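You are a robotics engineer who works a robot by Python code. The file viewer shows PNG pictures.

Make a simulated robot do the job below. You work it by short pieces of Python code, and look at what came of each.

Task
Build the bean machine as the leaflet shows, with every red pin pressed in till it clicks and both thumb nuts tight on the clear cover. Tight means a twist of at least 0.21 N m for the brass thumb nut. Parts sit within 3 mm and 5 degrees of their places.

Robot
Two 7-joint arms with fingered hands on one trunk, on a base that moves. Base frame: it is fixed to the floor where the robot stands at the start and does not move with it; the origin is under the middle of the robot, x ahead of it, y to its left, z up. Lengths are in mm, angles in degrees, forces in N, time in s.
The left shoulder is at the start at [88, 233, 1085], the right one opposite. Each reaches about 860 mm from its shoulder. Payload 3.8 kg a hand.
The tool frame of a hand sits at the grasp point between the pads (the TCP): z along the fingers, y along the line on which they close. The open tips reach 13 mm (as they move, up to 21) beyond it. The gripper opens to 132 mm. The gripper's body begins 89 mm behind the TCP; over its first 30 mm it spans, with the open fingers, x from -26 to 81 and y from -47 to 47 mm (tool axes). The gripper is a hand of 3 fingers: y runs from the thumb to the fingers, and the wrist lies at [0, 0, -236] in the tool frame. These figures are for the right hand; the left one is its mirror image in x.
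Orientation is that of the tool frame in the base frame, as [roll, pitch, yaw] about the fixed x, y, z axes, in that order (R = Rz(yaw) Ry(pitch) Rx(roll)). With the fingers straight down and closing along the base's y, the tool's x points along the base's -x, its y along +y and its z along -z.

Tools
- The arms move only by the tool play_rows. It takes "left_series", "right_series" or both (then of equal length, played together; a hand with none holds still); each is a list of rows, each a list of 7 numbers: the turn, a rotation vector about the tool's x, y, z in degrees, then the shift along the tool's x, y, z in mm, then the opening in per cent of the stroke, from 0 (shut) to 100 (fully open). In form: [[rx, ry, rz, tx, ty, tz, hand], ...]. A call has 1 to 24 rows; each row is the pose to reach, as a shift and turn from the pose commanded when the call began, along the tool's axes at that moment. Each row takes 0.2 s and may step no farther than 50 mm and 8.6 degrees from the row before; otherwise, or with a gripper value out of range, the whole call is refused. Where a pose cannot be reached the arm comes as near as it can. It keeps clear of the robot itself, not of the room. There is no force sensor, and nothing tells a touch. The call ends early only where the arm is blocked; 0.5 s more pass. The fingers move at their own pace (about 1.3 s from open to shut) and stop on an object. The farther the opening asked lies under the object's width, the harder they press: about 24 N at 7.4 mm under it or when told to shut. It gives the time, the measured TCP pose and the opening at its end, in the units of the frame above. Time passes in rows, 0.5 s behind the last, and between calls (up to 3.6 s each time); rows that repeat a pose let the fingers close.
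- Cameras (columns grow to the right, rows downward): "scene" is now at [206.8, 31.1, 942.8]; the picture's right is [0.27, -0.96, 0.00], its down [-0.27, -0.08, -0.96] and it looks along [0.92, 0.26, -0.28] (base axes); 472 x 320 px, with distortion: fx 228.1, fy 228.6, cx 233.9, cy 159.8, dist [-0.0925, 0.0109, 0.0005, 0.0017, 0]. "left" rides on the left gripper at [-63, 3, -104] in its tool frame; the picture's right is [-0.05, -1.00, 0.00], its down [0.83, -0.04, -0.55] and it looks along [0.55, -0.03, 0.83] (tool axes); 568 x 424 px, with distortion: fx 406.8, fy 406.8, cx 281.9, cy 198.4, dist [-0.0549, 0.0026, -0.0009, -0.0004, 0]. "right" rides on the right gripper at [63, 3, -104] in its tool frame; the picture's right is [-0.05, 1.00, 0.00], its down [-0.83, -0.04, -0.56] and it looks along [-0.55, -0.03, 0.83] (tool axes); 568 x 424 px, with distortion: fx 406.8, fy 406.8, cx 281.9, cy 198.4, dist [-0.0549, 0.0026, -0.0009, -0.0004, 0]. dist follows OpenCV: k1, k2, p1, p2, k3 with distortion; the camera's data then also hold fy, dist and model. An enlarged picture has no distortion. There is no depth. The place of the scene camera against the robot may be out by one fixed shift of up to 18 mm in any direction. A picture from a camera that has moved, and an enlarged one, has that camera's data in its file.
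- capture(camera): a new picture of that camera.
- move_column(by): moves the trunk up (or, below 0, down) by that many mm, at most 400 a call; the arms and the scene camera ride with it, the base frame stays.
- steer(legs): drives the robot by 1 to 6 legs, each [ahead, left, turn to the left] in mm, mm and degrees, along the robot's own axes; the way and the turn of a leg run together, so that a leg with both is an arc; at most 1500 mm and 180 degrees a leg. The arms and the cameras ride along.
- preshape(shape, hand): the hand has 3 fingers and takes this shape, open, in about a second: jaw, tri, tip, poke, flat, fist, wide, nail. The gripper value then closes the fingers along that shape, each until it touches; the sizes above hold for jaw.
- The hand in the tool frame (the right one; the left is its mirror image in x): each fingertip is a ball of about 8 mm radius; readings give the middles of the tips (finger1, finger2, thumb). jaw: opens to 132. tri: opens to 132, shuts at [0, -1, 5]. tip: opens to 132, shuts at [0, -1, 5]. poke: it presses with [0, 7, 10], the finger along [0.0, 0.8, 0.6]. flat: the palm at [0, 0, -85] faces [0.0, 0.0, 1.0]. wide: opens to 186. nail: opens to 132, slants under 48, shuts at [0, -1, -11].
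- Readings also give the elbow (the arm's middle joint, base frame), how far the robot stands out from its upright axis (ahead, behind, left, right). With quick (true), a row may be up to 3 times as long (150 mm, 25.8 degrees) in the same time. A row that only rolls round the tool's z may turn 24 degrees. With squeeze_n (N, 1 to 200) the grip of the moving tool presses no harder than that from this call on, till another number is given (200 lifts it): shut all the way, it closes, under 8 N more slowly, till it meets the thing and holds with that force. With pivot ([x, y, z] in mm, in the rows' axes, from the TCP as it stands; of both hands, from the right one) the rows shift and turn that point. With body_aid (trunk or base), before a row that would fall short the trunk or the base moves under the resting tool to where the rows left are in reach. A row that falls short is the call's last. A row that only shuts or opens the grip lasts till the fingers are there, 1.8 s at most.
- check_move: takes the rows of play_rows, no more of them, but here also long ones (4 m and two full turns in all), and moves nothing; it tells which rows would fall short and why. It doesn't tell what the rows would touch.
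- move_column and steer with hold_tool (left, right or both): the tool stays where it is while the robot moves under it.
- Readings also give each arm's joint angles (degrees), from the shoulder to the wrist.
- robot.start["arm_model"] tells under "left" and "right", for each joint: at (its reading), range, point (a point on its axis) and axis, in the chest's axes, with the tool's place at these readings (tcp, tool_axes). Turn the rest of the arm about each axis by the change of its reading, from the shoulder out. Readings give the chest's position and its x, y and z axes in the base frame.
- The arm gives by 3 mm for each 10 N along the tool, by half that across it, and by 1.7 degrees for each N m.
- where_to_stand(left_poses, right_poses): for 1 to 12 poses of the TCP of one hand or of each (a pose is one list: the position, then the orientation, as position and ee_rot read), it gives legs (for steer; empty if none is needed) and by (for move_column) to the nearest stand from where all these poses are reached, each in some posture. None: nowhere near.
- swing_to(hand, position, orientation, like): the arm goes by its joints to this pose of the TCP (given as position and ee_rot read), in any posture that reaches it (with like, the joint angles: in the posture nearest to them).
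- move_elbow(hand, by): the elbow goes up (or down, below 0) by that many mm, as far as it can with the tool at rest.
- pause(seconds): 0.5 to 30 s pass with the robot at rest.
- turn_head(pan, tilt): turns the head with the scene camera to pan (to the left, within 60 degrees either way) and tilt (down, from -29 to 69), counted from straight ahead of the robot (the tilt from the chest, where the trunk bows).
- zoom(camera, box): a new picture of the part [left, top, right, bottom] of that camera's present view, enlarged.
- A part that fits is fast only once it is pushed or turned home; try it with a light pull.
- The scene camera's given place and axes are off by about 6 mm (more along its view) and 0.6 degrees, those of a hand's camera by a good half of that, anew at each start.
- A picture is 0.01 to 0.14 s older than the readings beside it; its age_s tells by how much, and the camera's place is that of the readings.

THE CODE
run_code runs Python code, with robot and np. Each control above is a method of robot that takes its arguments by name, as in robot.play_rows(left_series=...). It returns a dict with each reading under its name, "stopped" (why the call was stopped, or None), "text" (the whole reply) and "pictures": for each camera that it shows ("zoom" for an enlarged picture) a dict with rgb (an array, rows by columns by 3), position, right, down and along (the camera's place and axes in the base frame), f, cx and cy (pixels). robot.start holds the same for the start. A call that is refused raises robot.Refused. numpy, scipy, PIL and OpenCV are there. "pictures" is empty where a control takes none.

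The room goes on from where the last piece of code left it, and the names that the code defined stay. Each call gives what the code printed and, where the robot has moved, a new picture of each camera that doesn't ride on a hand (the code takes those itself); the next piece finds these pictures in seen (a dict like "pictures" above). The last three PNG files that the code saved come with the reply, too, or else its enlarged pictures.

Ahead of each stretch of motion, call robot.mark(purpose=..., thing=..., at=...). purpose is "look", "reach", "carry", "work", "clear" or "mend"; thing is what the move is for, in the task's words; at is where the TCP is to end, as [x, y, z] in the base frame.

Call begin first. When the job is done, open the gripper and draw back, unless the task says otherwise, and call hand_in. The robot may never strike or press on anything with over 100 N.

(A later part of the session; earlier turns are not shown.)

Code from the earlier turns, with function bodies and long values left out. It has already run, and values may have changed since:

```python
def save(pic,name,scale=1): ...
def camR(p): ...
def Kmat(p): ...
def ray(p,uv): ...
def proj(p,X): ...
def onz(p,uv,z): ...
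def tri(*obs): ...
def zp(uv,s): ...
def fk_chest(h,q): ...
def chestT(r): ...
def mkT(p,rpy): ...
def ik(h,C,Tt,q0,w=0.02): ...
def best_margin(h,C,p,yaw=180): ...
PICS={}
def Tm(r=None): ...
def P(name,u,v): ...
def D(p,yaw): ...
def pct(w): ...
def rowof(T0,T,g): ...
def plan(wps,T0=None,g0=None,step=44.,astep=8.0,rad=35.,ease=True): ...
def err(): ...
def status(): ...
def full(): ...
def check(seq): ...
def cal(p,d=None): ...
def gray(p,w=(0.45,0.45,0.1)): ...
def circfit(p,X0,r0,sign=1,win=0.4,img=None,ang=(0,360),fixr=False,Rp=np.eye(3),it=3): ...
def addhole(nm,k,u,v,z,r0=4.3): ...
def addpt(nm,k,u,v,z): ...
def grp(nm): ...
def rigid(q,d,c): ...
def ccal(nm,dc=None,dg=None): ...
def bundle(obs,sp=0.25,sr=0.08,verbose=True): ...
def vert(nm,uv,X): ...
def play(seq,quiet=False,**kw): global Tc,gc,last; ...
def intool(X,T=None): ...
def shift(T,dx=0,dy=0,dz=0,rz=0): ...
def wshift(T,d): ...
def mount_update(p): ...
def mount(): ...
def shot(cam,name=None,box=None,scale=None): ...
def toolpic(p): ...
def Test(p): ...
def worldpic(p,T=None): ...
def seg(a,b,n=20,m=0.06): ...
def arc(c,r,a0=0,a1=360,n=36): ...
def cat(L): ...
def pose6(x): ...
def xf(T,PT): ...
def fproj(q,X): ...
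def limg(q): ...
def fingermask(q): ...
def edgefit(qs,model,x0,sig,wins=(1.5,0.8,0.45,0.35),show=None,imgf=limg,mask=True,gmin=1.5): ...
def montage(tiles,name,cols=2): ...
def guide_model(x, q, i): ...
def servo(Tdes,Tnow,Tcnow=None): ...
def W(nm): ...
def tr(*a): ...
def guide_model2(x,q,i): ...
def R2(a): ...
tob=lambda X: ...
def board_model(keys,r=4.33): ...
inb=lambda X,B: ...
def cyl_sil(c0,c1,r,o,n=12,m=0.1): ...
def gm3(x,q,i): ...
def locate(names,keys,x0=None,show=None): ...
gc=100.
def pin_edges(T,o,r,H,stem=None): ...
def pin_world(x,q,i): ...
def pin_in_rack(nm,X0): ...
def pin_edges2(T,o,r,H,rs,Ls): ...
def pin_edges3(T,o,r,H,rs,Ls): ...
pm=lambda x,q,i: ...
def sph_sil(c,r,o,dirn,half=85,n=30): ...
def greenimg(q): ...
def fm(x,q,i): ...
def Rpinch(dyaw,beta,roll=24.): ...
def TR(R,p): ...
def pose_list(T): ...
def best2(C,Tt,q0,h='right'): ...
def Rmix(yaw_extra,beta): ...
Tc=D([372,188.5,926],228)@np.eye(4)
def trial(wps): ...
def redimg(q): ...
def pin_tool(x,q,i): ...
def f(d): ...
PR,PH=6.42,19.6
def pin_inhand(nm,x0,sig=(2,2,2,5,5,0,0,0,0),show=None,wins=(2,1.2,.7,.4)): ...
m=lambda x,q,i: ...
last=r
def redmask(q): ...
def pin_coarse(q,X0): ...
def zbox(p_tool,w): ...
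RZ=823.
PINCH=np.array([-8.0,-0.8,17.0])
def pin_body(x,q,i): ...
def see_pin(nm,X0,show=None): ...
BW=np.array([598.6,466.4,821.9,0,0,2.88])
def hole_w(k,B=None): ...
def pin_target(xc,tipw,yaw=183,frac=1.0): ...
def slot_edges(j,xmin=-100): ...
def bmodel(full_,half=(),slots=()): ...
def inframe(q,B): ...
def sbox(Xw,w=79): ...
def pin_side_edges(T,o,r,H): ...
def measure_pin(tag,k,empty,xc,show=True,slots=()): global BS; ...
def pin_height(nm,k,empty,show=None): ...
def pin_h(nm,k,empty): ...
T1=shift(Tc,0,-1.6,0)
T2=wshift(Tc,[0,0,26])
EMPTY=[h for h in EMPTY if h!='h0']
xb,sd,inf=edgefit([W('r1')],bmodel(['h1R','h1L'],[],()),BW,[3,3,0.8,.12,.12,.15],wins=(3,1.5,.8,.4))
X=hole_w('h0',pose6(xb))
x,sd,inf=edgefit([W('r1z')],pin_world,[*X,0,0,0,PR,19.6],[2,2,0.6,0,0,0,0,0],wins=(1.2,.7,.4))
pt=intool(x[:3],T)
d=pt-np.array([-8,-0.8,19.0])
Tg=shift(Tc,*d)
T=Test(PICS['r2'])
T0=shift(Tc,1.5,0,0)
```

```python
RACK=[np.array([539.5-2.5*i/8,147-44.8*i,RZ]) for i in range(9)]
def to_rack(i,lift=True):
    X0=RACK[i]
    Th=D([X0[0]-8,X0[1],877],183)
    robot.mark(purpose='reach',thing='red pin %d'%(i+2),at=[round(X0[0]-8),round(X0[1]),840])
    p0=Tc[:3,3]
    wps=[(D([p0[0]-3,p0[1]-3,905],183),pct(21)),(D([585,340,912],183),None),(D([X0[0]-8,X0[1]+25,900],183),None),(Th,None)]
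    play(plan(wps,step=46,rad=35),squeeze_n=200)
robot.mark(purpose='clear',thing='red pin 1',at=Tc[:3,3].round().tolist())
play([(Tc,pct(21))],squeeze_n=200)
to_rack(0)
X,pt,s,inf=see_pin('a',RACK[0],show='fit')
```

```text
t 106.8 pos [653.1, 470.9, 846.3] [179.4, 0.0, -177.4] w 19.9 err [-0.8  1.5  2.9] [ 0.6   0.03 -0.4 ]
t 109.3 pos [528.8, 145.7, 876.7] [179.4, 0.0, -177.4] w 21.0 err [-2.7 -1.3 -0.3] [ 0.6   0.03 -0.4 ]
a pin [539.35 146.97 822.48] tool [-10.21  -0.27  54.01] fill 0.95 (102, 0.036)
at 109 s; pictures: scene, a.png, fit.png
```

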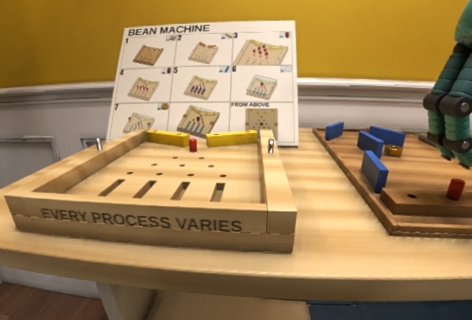

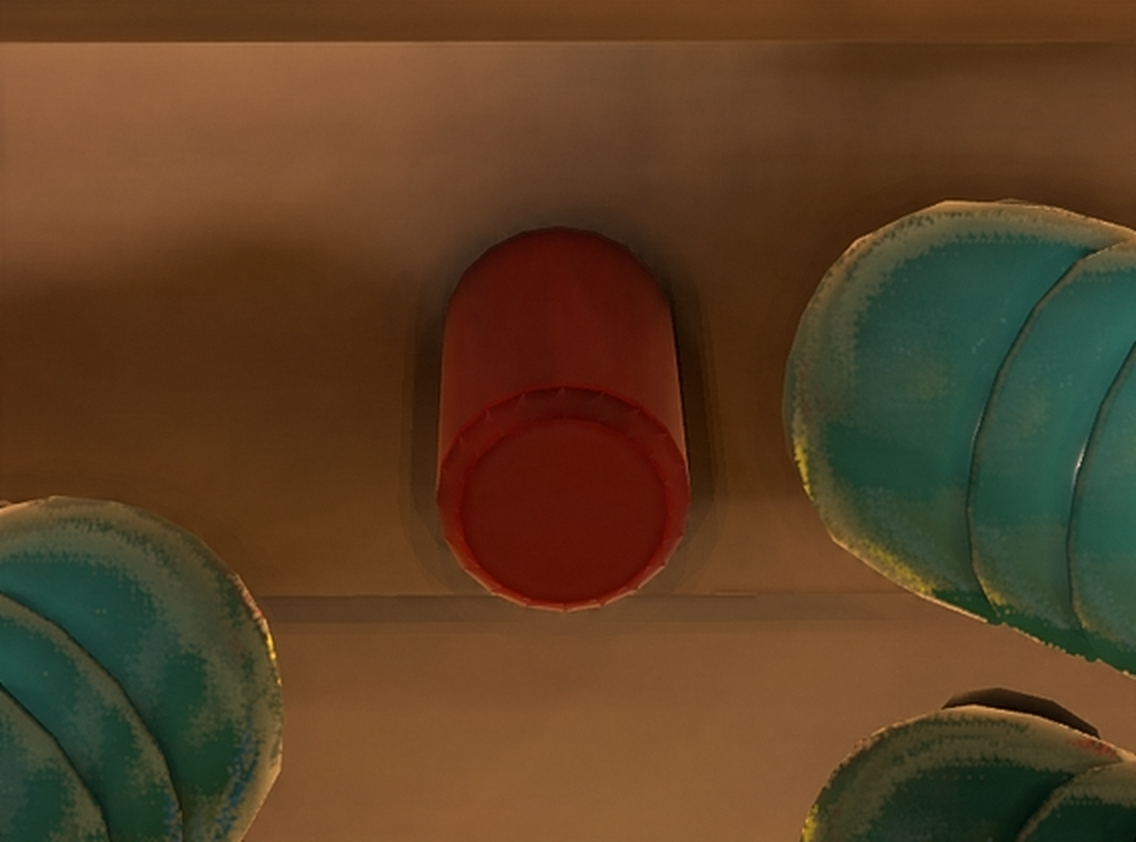

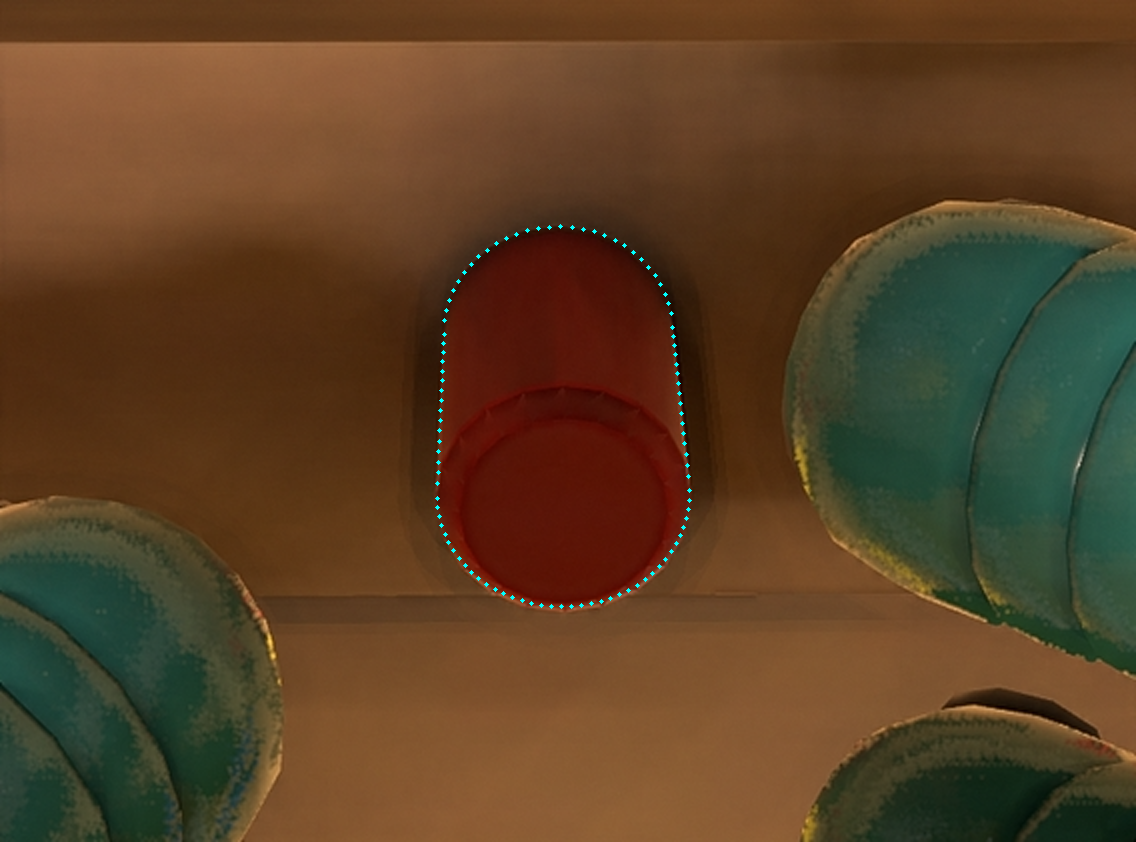

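```python
def down_to_pin(pt,X):
    d=pt-PINCH
    Tg=shift(Tc,*d)
    play(plan([(shift(Tc,d[0],d[1],14),None),(Tg,None)],step=20,rad=8))
    X2,pt2,s,inf=see_pin('b',X,show='fit')
    return X2,pt2,s,inf
X2,pt2,s,inf=down_to_pin(pt,X)
```

```text
t 110.6 pos [531.0, 148.4, 839.1] [179.4, -0.1, -177.4] w 21.0 err [-2.7  0.8 -0.9] [ 0.59  0.13 -0.4 ]
b pin [539.22 146.02 822.38] tool [-8.62 -3.15 16.99] fill 0.92 (102, 0.044)
at 111 s; pictures: scene, b.png, fit.png
```

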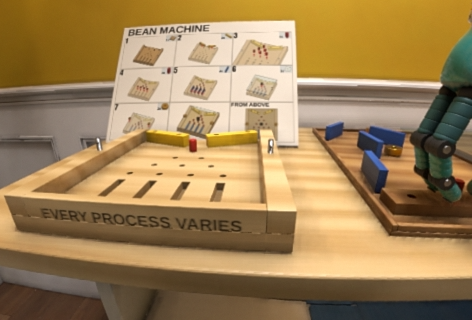

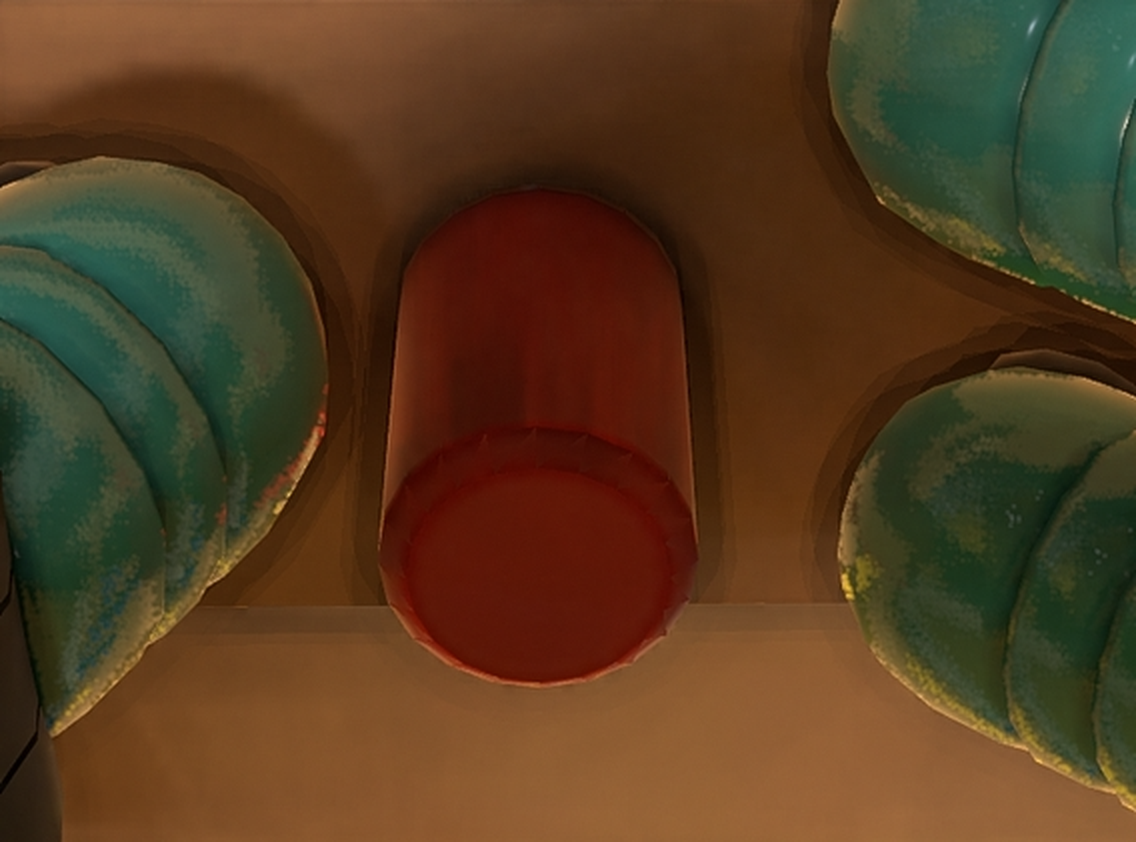

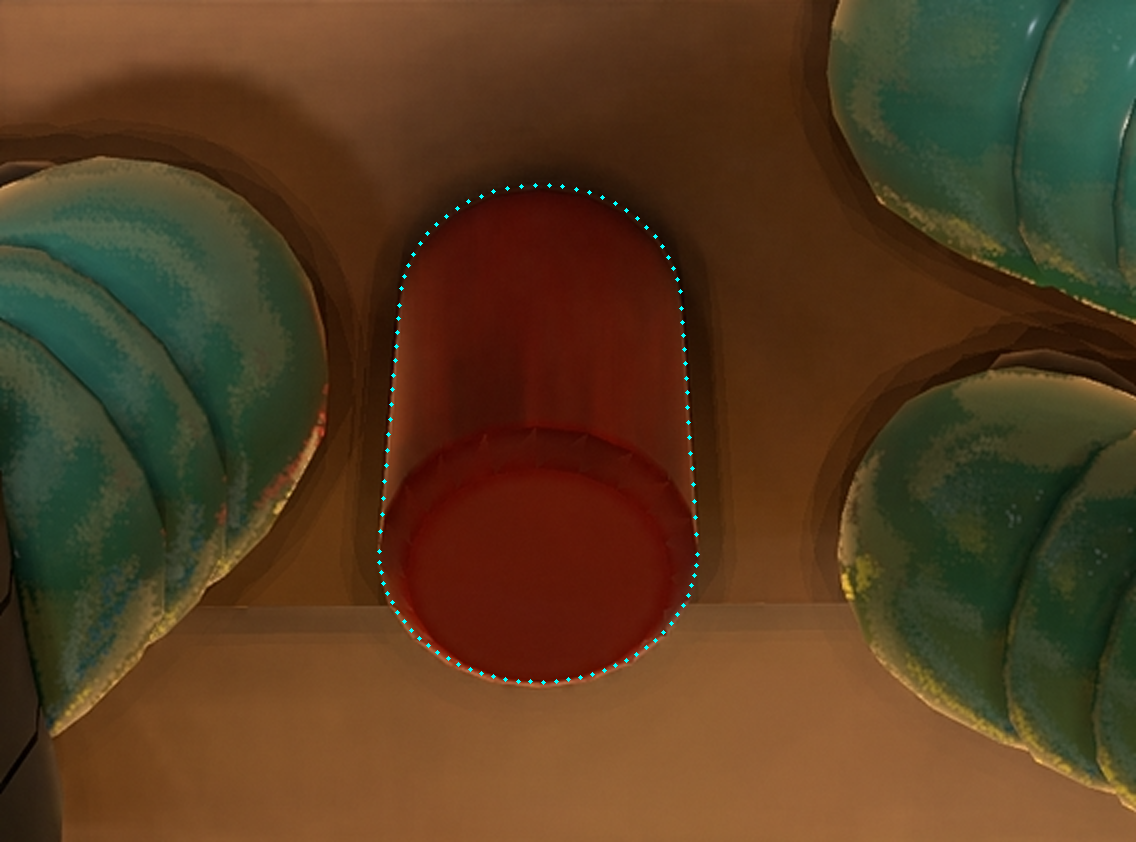

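```python
def grab_pin(pt2):
    d=pt2-PINCH;d[2]=0 if abs(d[2])<1 else d[2]
    T0=shift(Tc,*d)
    play([(T0,pct(17)),(T0,pct(13)),(T0,pct(6))],squeeze_n=5)
    shot('right','c',[215,120,355,240])
    xc,sd,inf=pin_inhand('c',[-8,-.8,17,0,0,0],sig=(2,2,.7,5,5,0,0,0,0),show='fit');print('gripped',xc[:5],inf)
    return xc,inf
xc,inf=grab_pin(pt2)
```

```text
t 112.3 pos [531.9, 146.8, 840.0] [179.4, 0.0, -177.4] w 9.6 err [-2.5  1.5  0. ] [ 0.6   0.03 -0.4 ]
gripped [-7.16 -0.25 16.78  2.04 -0.05] (65, 0.048)
at 112 s; pictures: scene, c.png, fit.png
```

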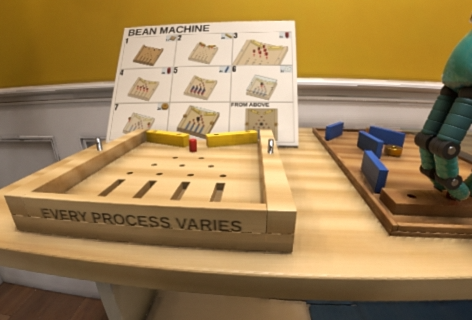

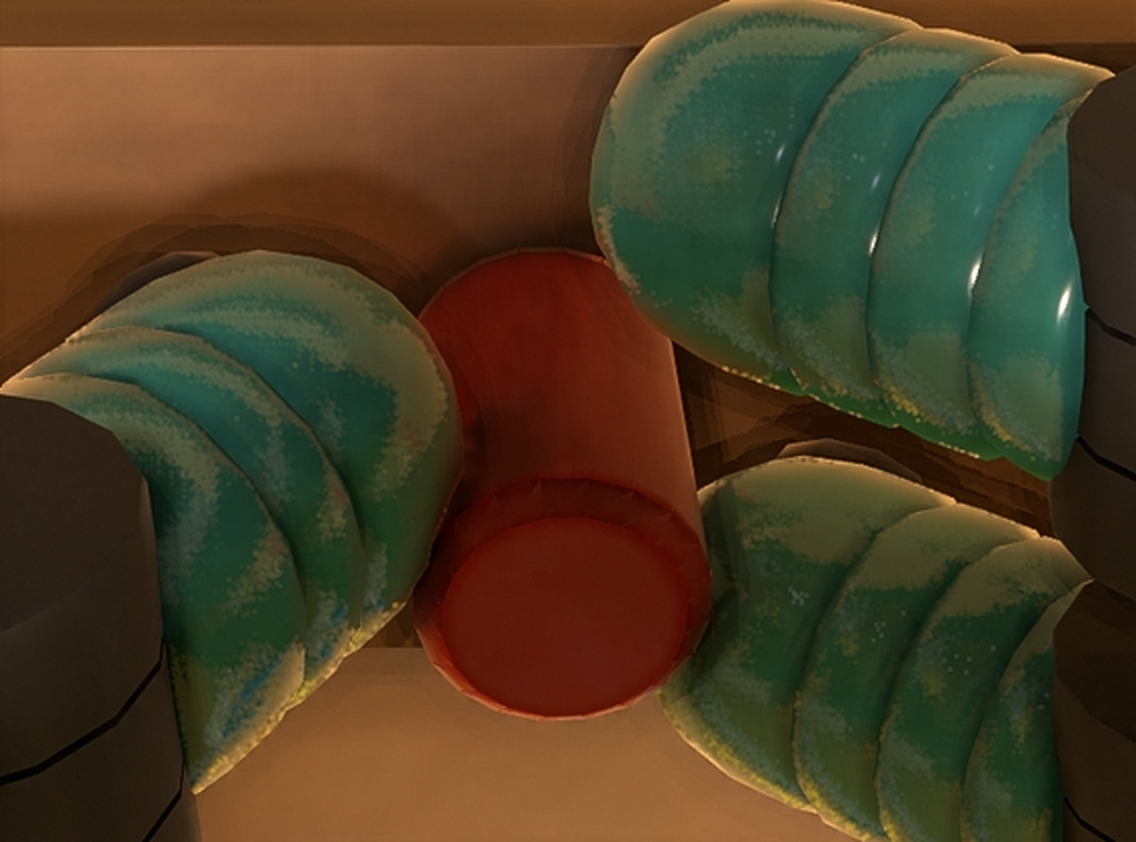

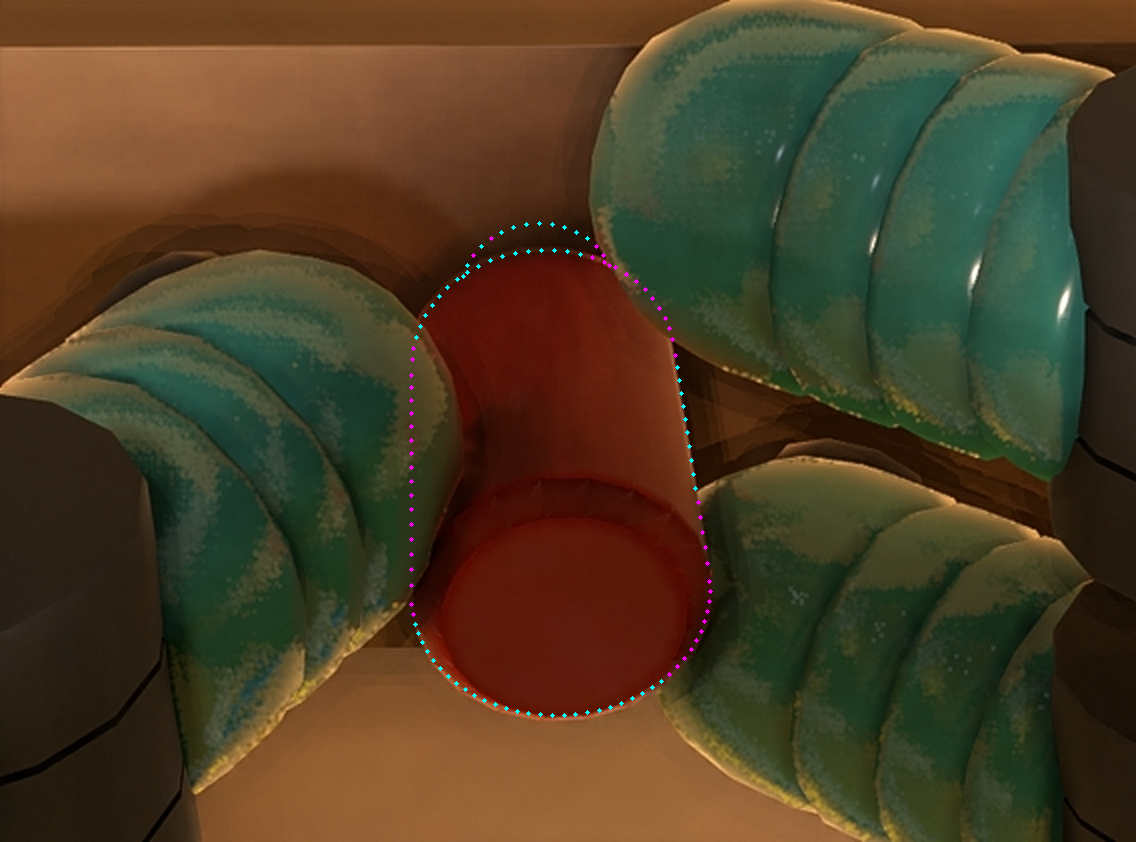

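```python
OFF=np.array([-0.8,0.3,2.0])
def carry_pin(k,xc,n):
    Th=wshift(pin_target(xc,hole_w(k)+[0,0,12]),-OFF)
    robot.mark(purpose='carry',thing='red pin %d'%n,at=(Th[:3,3]-[0,0,15]).round().tolist())
    T0=Tc.copy();p0=T0[:3,3]
    seq=[(wshift(T0,[0,0,3]),gc),(wshift(T0,[0,0,10]),gc),(wshift(T0,[0,0,21]),gc)]
    f=(343-p0[1])/(Th[1,3]-p0[1]);pm=p0+f*(Th[:3,3]-p0)
    wps=[(wshift(T0,[0,0,55]),None),(TR(Th[:3,:3],[pm[0],pm[1],910]),None),(wshift(Th,[0,0,45]),None),(Th,None)]
    seq+=plan(wps,T0=seq[-1][0],step=44,rad=30)
    play(seq)
    return look_pin(k,xc)
def look_pin(k,xc,tag='m'):
    shot('right',tag+'0');shot('right',tag+'1',[215,105,355,240]);shot('scene',tag+'2',sbox(hole_w(k)+[0,0,12]))
    return measure_pin(tag,k,EMPTY,xc,slots=())
M=carry_pin('h1L',xc,2)
```

```text
t 115.5 pos [624.9, 486.4, 860.9] [177.7, -0.1, -177.4] w 8.4 err [ 1.7 -1.6  3.2] [ 0.25  0.06 -0.4 ]
m board [599.26 466.73 821.58   0.     0.01   2.89] (105, 0.035) scene [599.86 466.73 821.72  -0.01   0.33   2.77] (162, 0.086) 
 pin [-7.18 -0.49 16.68  2.45  0.36] (43, 0.03) tip hand [ 0.99 -2.69 13.68] joint [ 1.3  -2.83 12.96] (77, 0.057) tilt [-1.05 -0.45]
at 115 s; pictures: scene, m2.png, fitb.png, fit.png
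```

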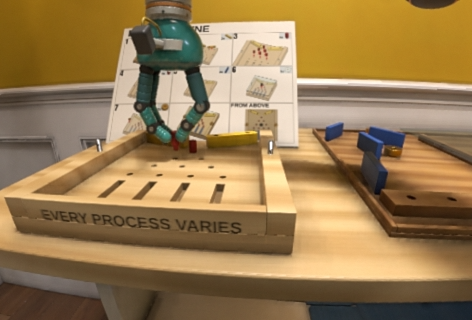

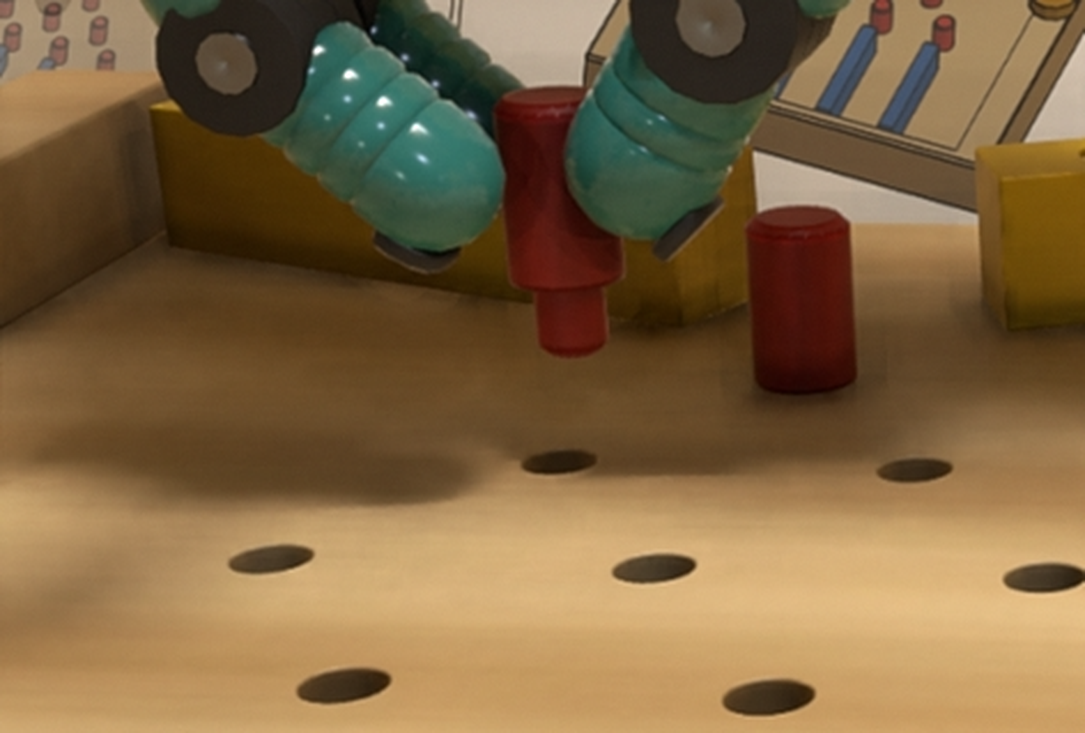

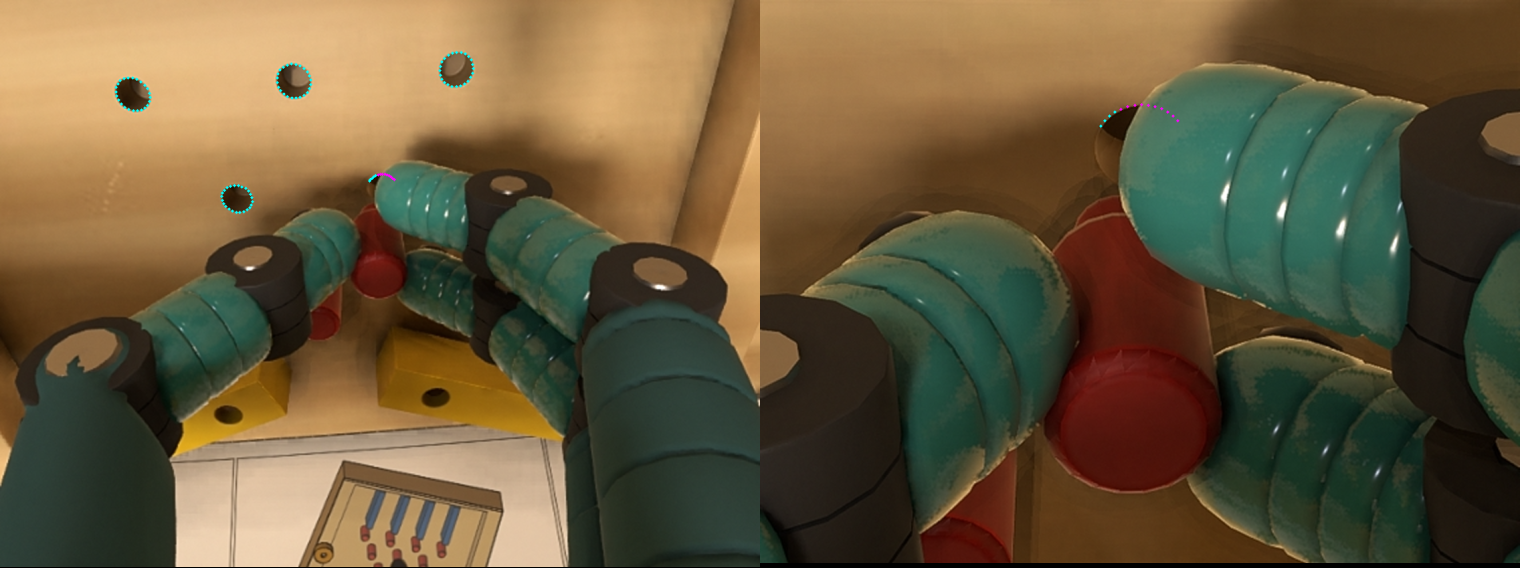

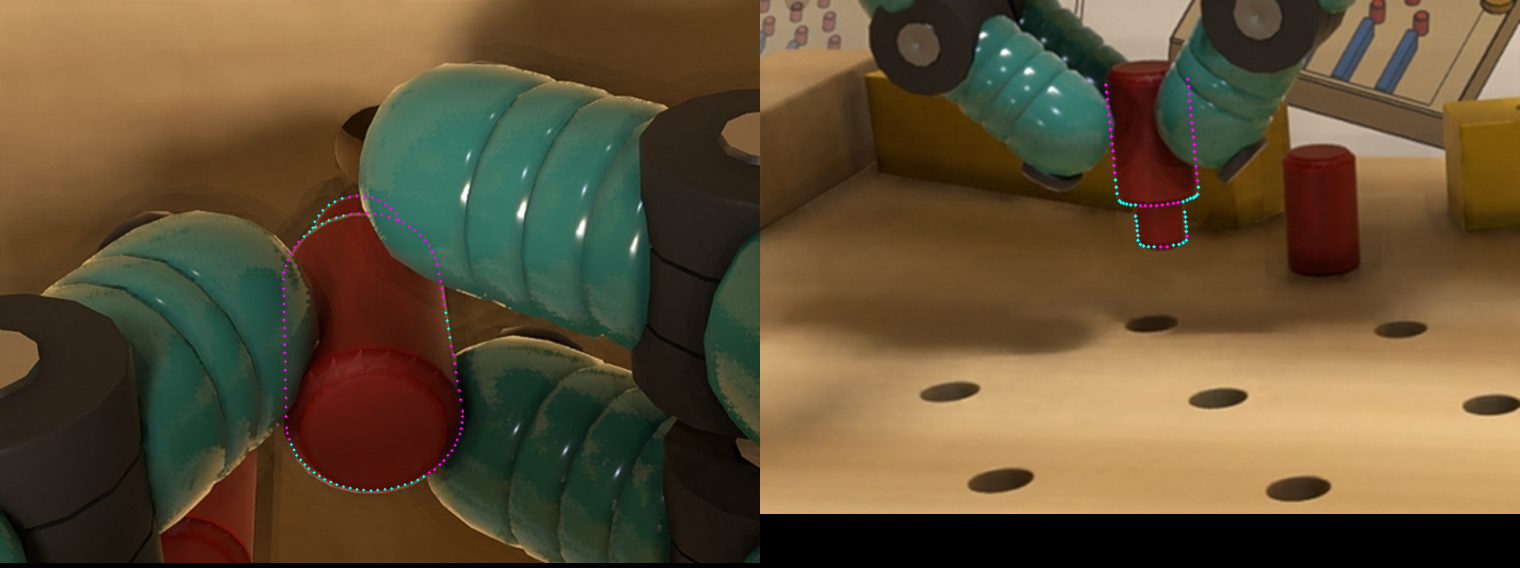

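```python
def bw(M,d): return M['Bh'][:3,:3]@np.array(d,float)
tp=M['tipj']
T1=wshift(Tc,bw(M,[-tp[0],-tp[1],-(tp[2]-2.5)]))
play([(wshift(T1,[0,0,4]),gc),(T1,gc)])
M=look_pin('h1L',M['xc'])
```

```text
t 116.2 pos [622.7, 490.1, 852.1] [177.6, 0.0, -177.5] w 8.4 err [ 1.  -0.6  4.9] [ 0.36 -0.04 -0.5 ]
m board [598.99 466.83 822.29   0.02  -0.01   2.83] (112, 0.048) scene [599.75 466.75 821.83   0.03   0.32   2.79] (162, 0.078) 
 pin [-7.16 -0.48 16.75  2.5   0.67] (44, 0.027) tip hand [-0.48  1.5   3.31] joint [-0.33  1.47  2.97] (87, 0.052) tilt [-0.96 -0.13]
at 116 s; pictures: scene, m2.png, fitb.png, fit.png
```

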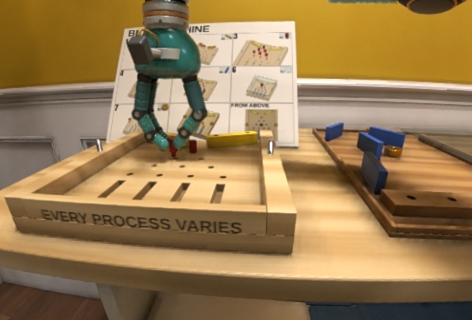

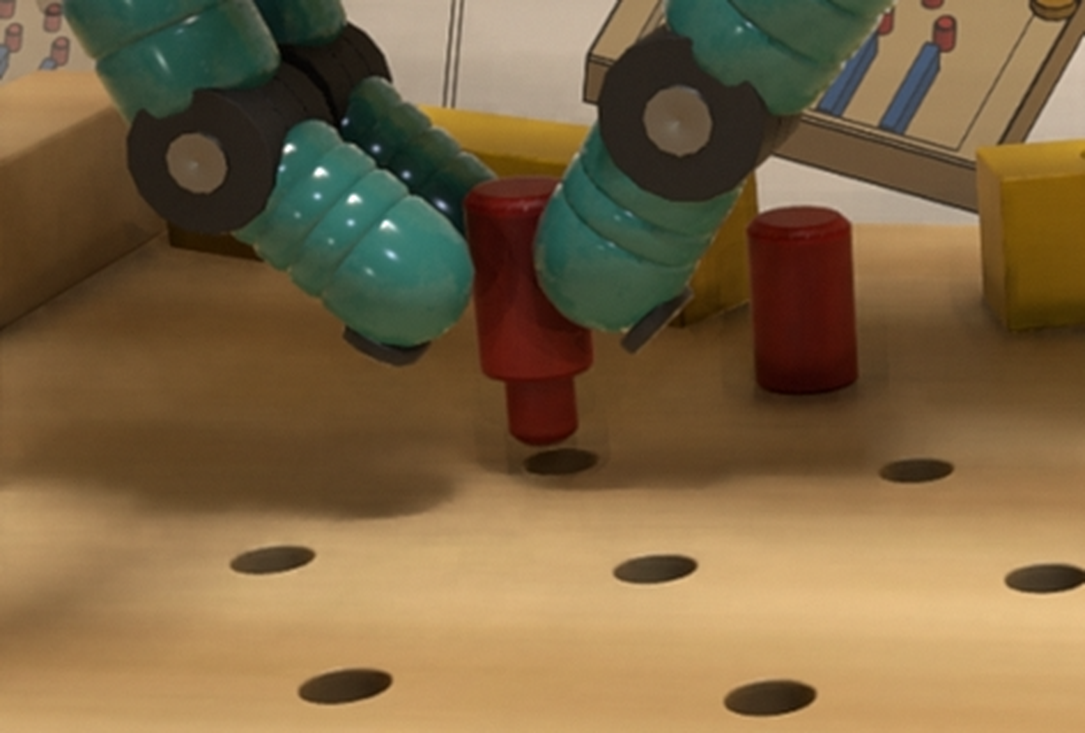

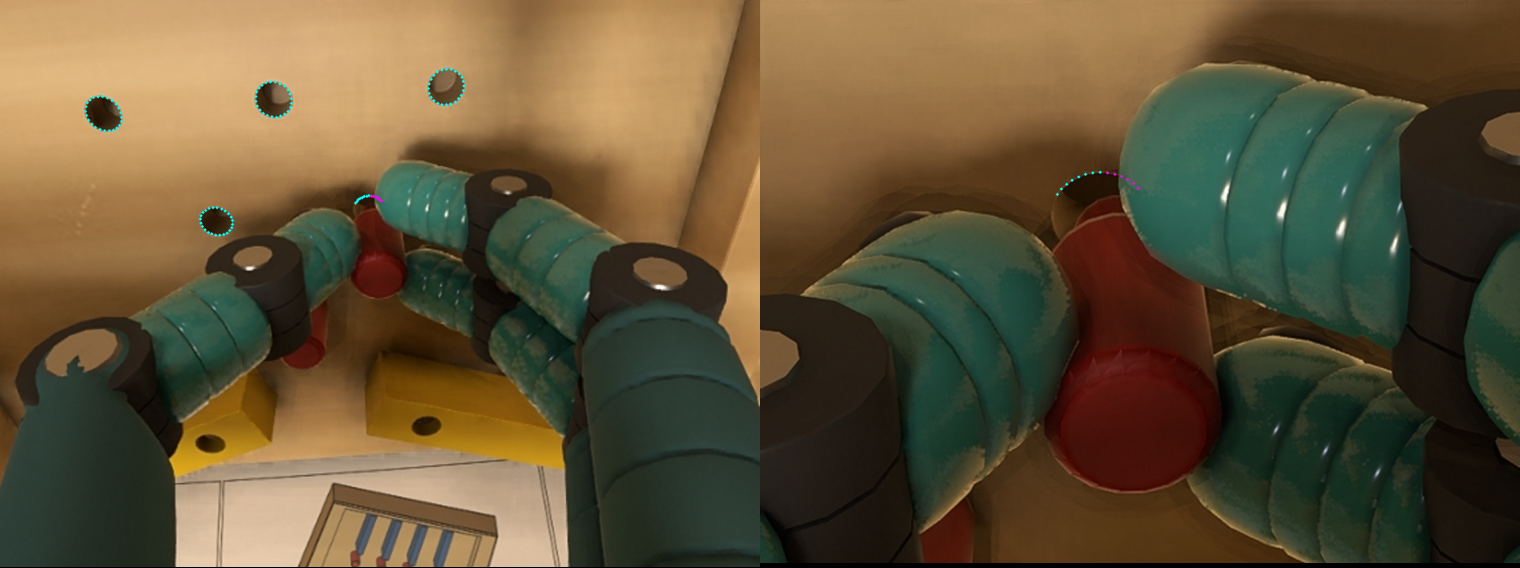

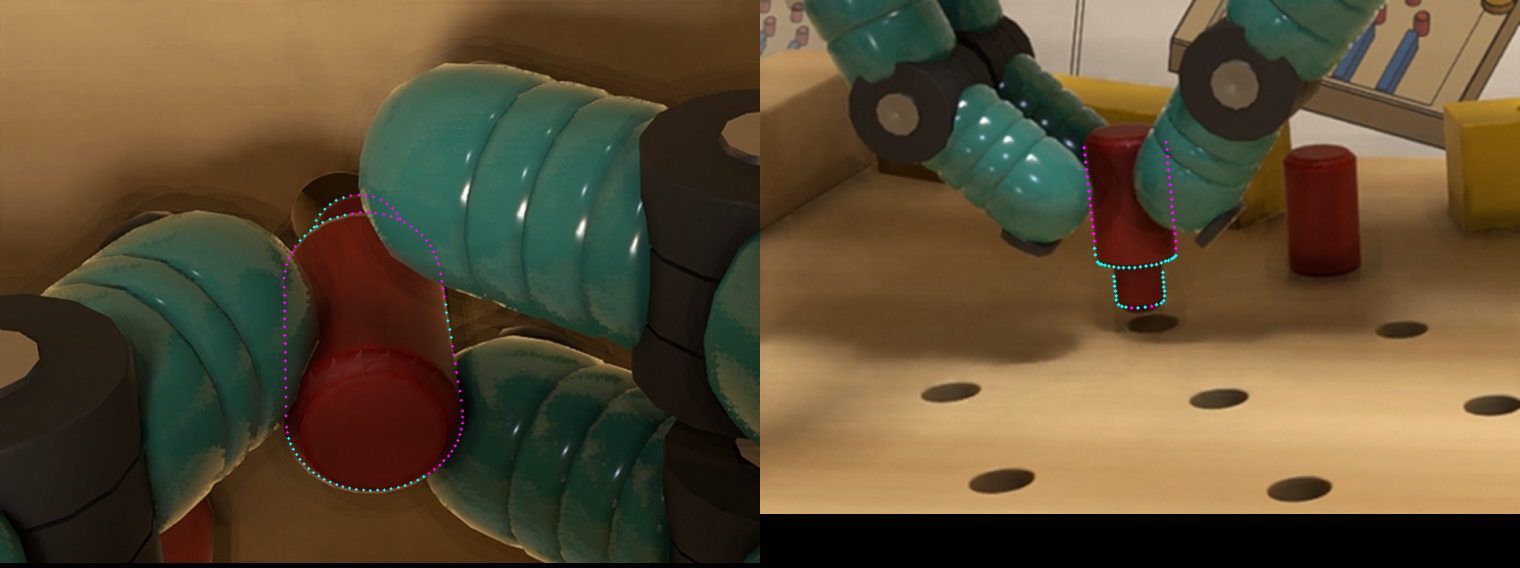

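```python
tp=M['tipj']
T1=wshift(Tc,bw(M,[-tp[0],-tp[1],0]))
e0=Test(PICS['m0'])[2,3]-Tc[2,3]
play([(wshift(T1,[0,0,-1.5]),gc),(wshift(T1,[0,0,-tp[2]-1.5]),gc),(wshift(T1,[0,0,-tp[2]-5]),gc),(wshift(T1,[0,0,-tp[2]-8]),gc)])
M2=look_pin('h1L',M['xc'],'n');print(e0,Test(PICS['n0'])[2,3]-Tc[2,3],pin_h('n2','h1L',EMPTY))
```

```text
t 117.4 pos [621.4, 490.9, 843.9] [177.5, 0.0, -177.4] w 8.8 err [-0.7  1.6  7.7] [ 0.46 -0.03 -0.4 ]
n board [598.08 467.66 822.33   0.01  -0.01   2.9 ] (110, 0.045) scene [599.73 466.66 821.83   0.02   0.31   2.76] (159, 0.084) 
 pin [-8.75 -0.84 16.57  3.93 -0.21] (48, 0.056) tip hand [ 1.01  0.62 -5.11] joint [ 0.59  0.28 -3.65] (82, 0.072) tilt [ 1.9  -2.25]
4.146256867012198 6.555003729062491 [5.25, 6.3]
at 117 s; pictures: scene, n2.png, fitb.png, fit.png
```

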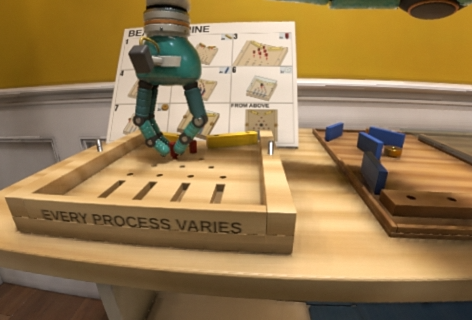

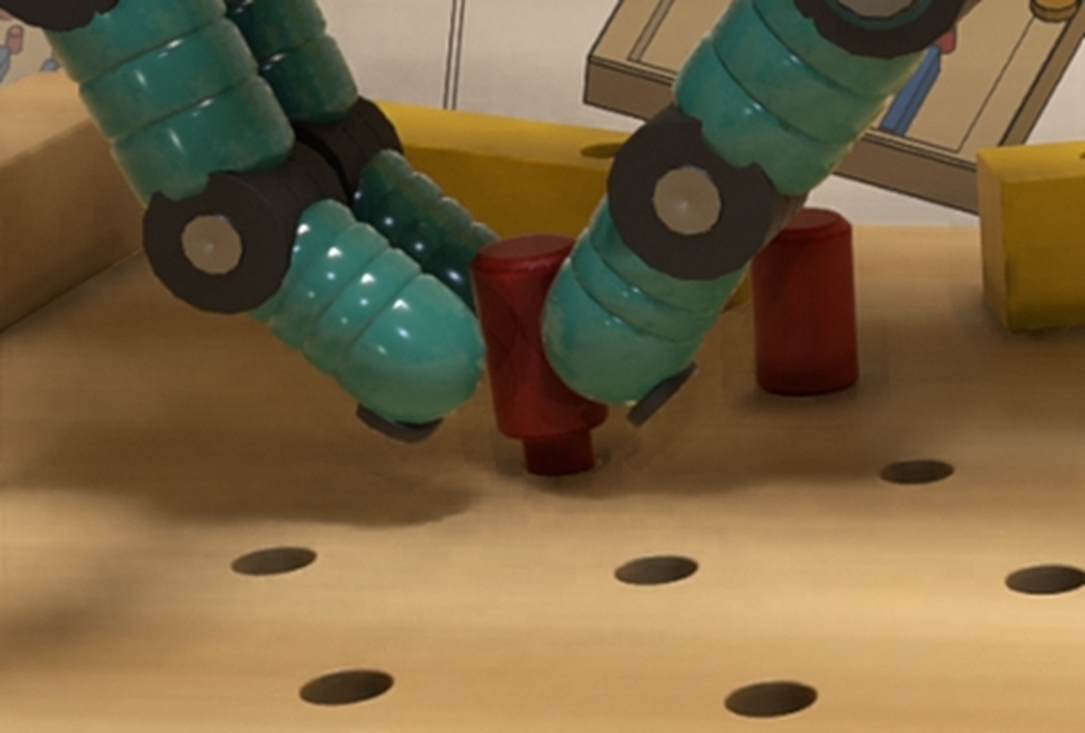

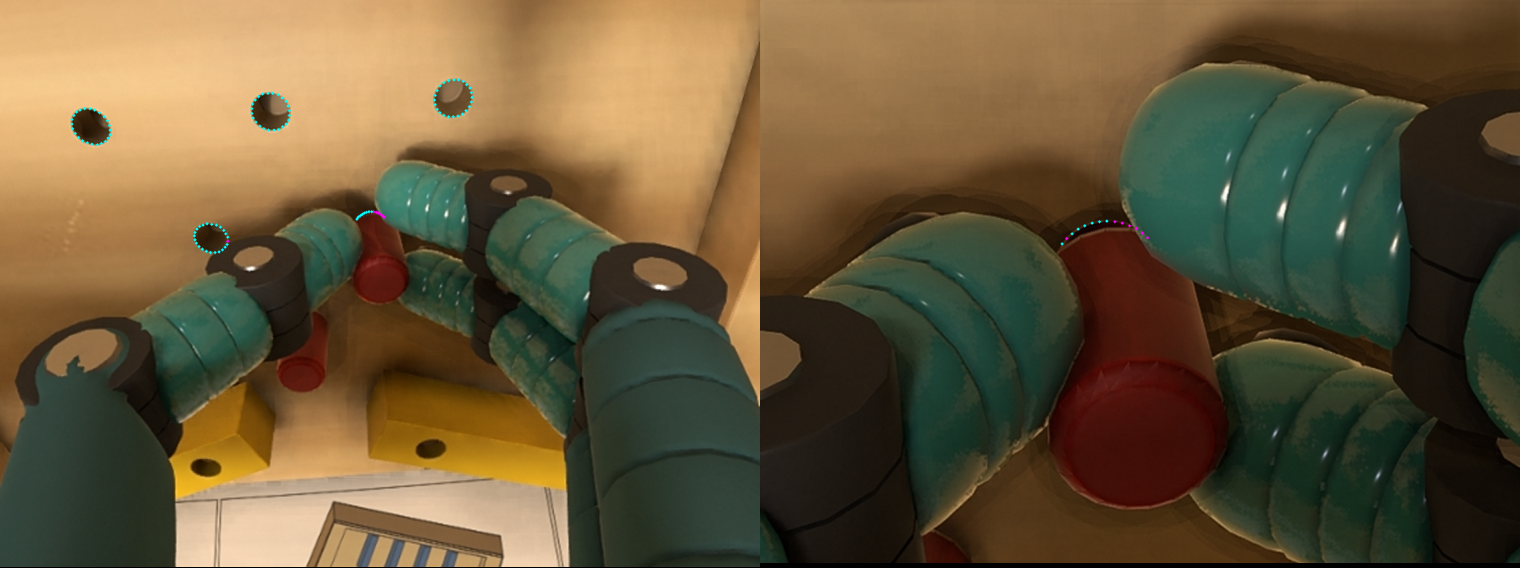

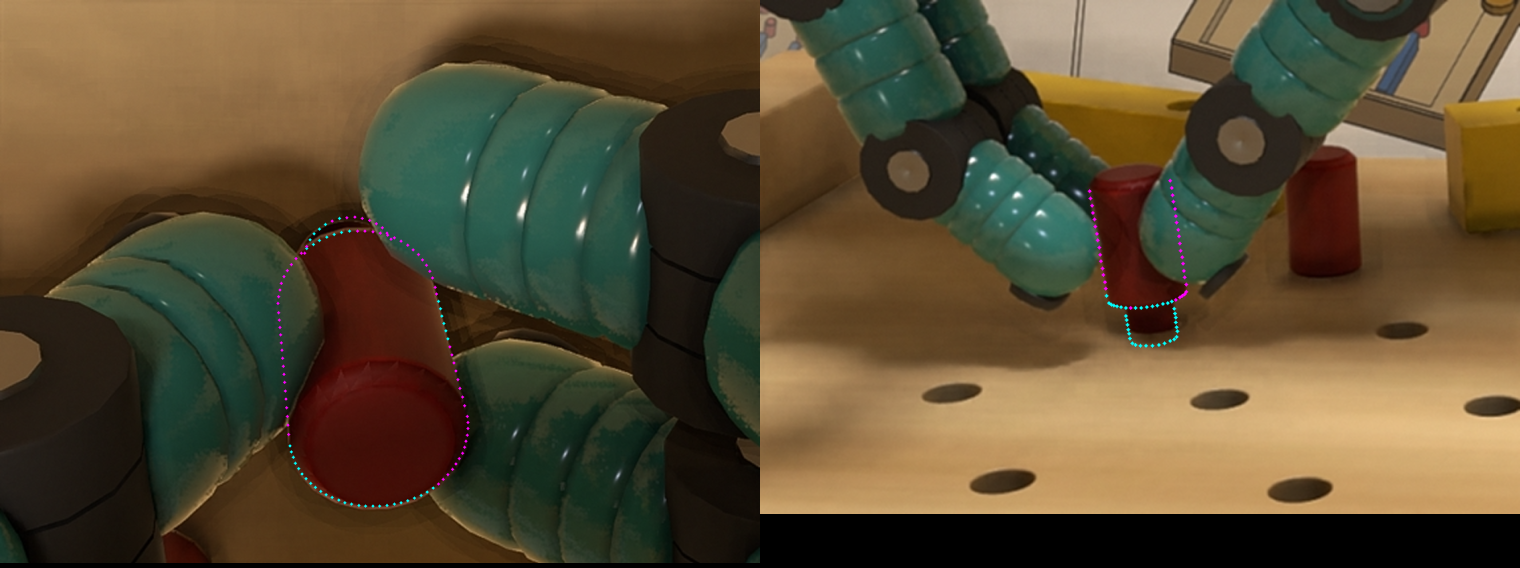

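```python
def over_pin(k,M,y0=-1.0,n=2):
    e=Test(PICS['m0'])[:3,3]-PICS['m0']['Tc'][:3,3]
    X=hole_w(k,M['Bh'])
    Th=D([0,0,0],183);Th[:3,3]=X+[0,0,26.7+17]-Th[:3,:3]@np.array([-2.2,y0,0])-e
    robot.mark(purpose='work',thing='red pin %d'%n,at=(Th[:3,3]-[0,0,20]).round().tolist())
    T0=Tc.copy()
    play([(wshift(T0,[0,0,3]),pct(19))],squeeze_n=200,quiet=True)
    Tu=TR(Th[:3,:3],[T0[0,3],T0[1,3],Th[2,3]-6])
    play([(Tu,pct(19)),(Th,pct(10)),(Th,0)])
    return Th,e
Th,e=over_pin('h1L',M);print(e)
shot('right','p0');shot('right','p1',[215,105,355,240]);shot('scene','p2',sbox(hole_w('h1L')+[0,0,22]));print(pin_h('p2','h1L',EMPTY))
print({k:v for k,v in last.items() if 'finger' in k or 'thumb' in k or 'tip' in k})
```

```text
t 120.0 pos [625.7, 489.6, 864.9] [179.3, 0.2, -177.4] w 0.0 err [-1.4 -1.1  3. ] [ 0.71 -0.17 -0.4 ]
[ 0.59 -0.39  4.15]
[5.25, 5.8]
{'left_fingertips': [[-11.6, 73.9, 5.3], [11.6, 74.4, 4.5], [-0.1, -75.3, 4.5]], 'right_fingertips': [[11.8, 4.4, 5.1], [-12.1, 4.1, 5.3], [-0.2, -5.9, 3.3]]}
at 120 s; pictures: scene, p0.png, p1.png, p2.png
```

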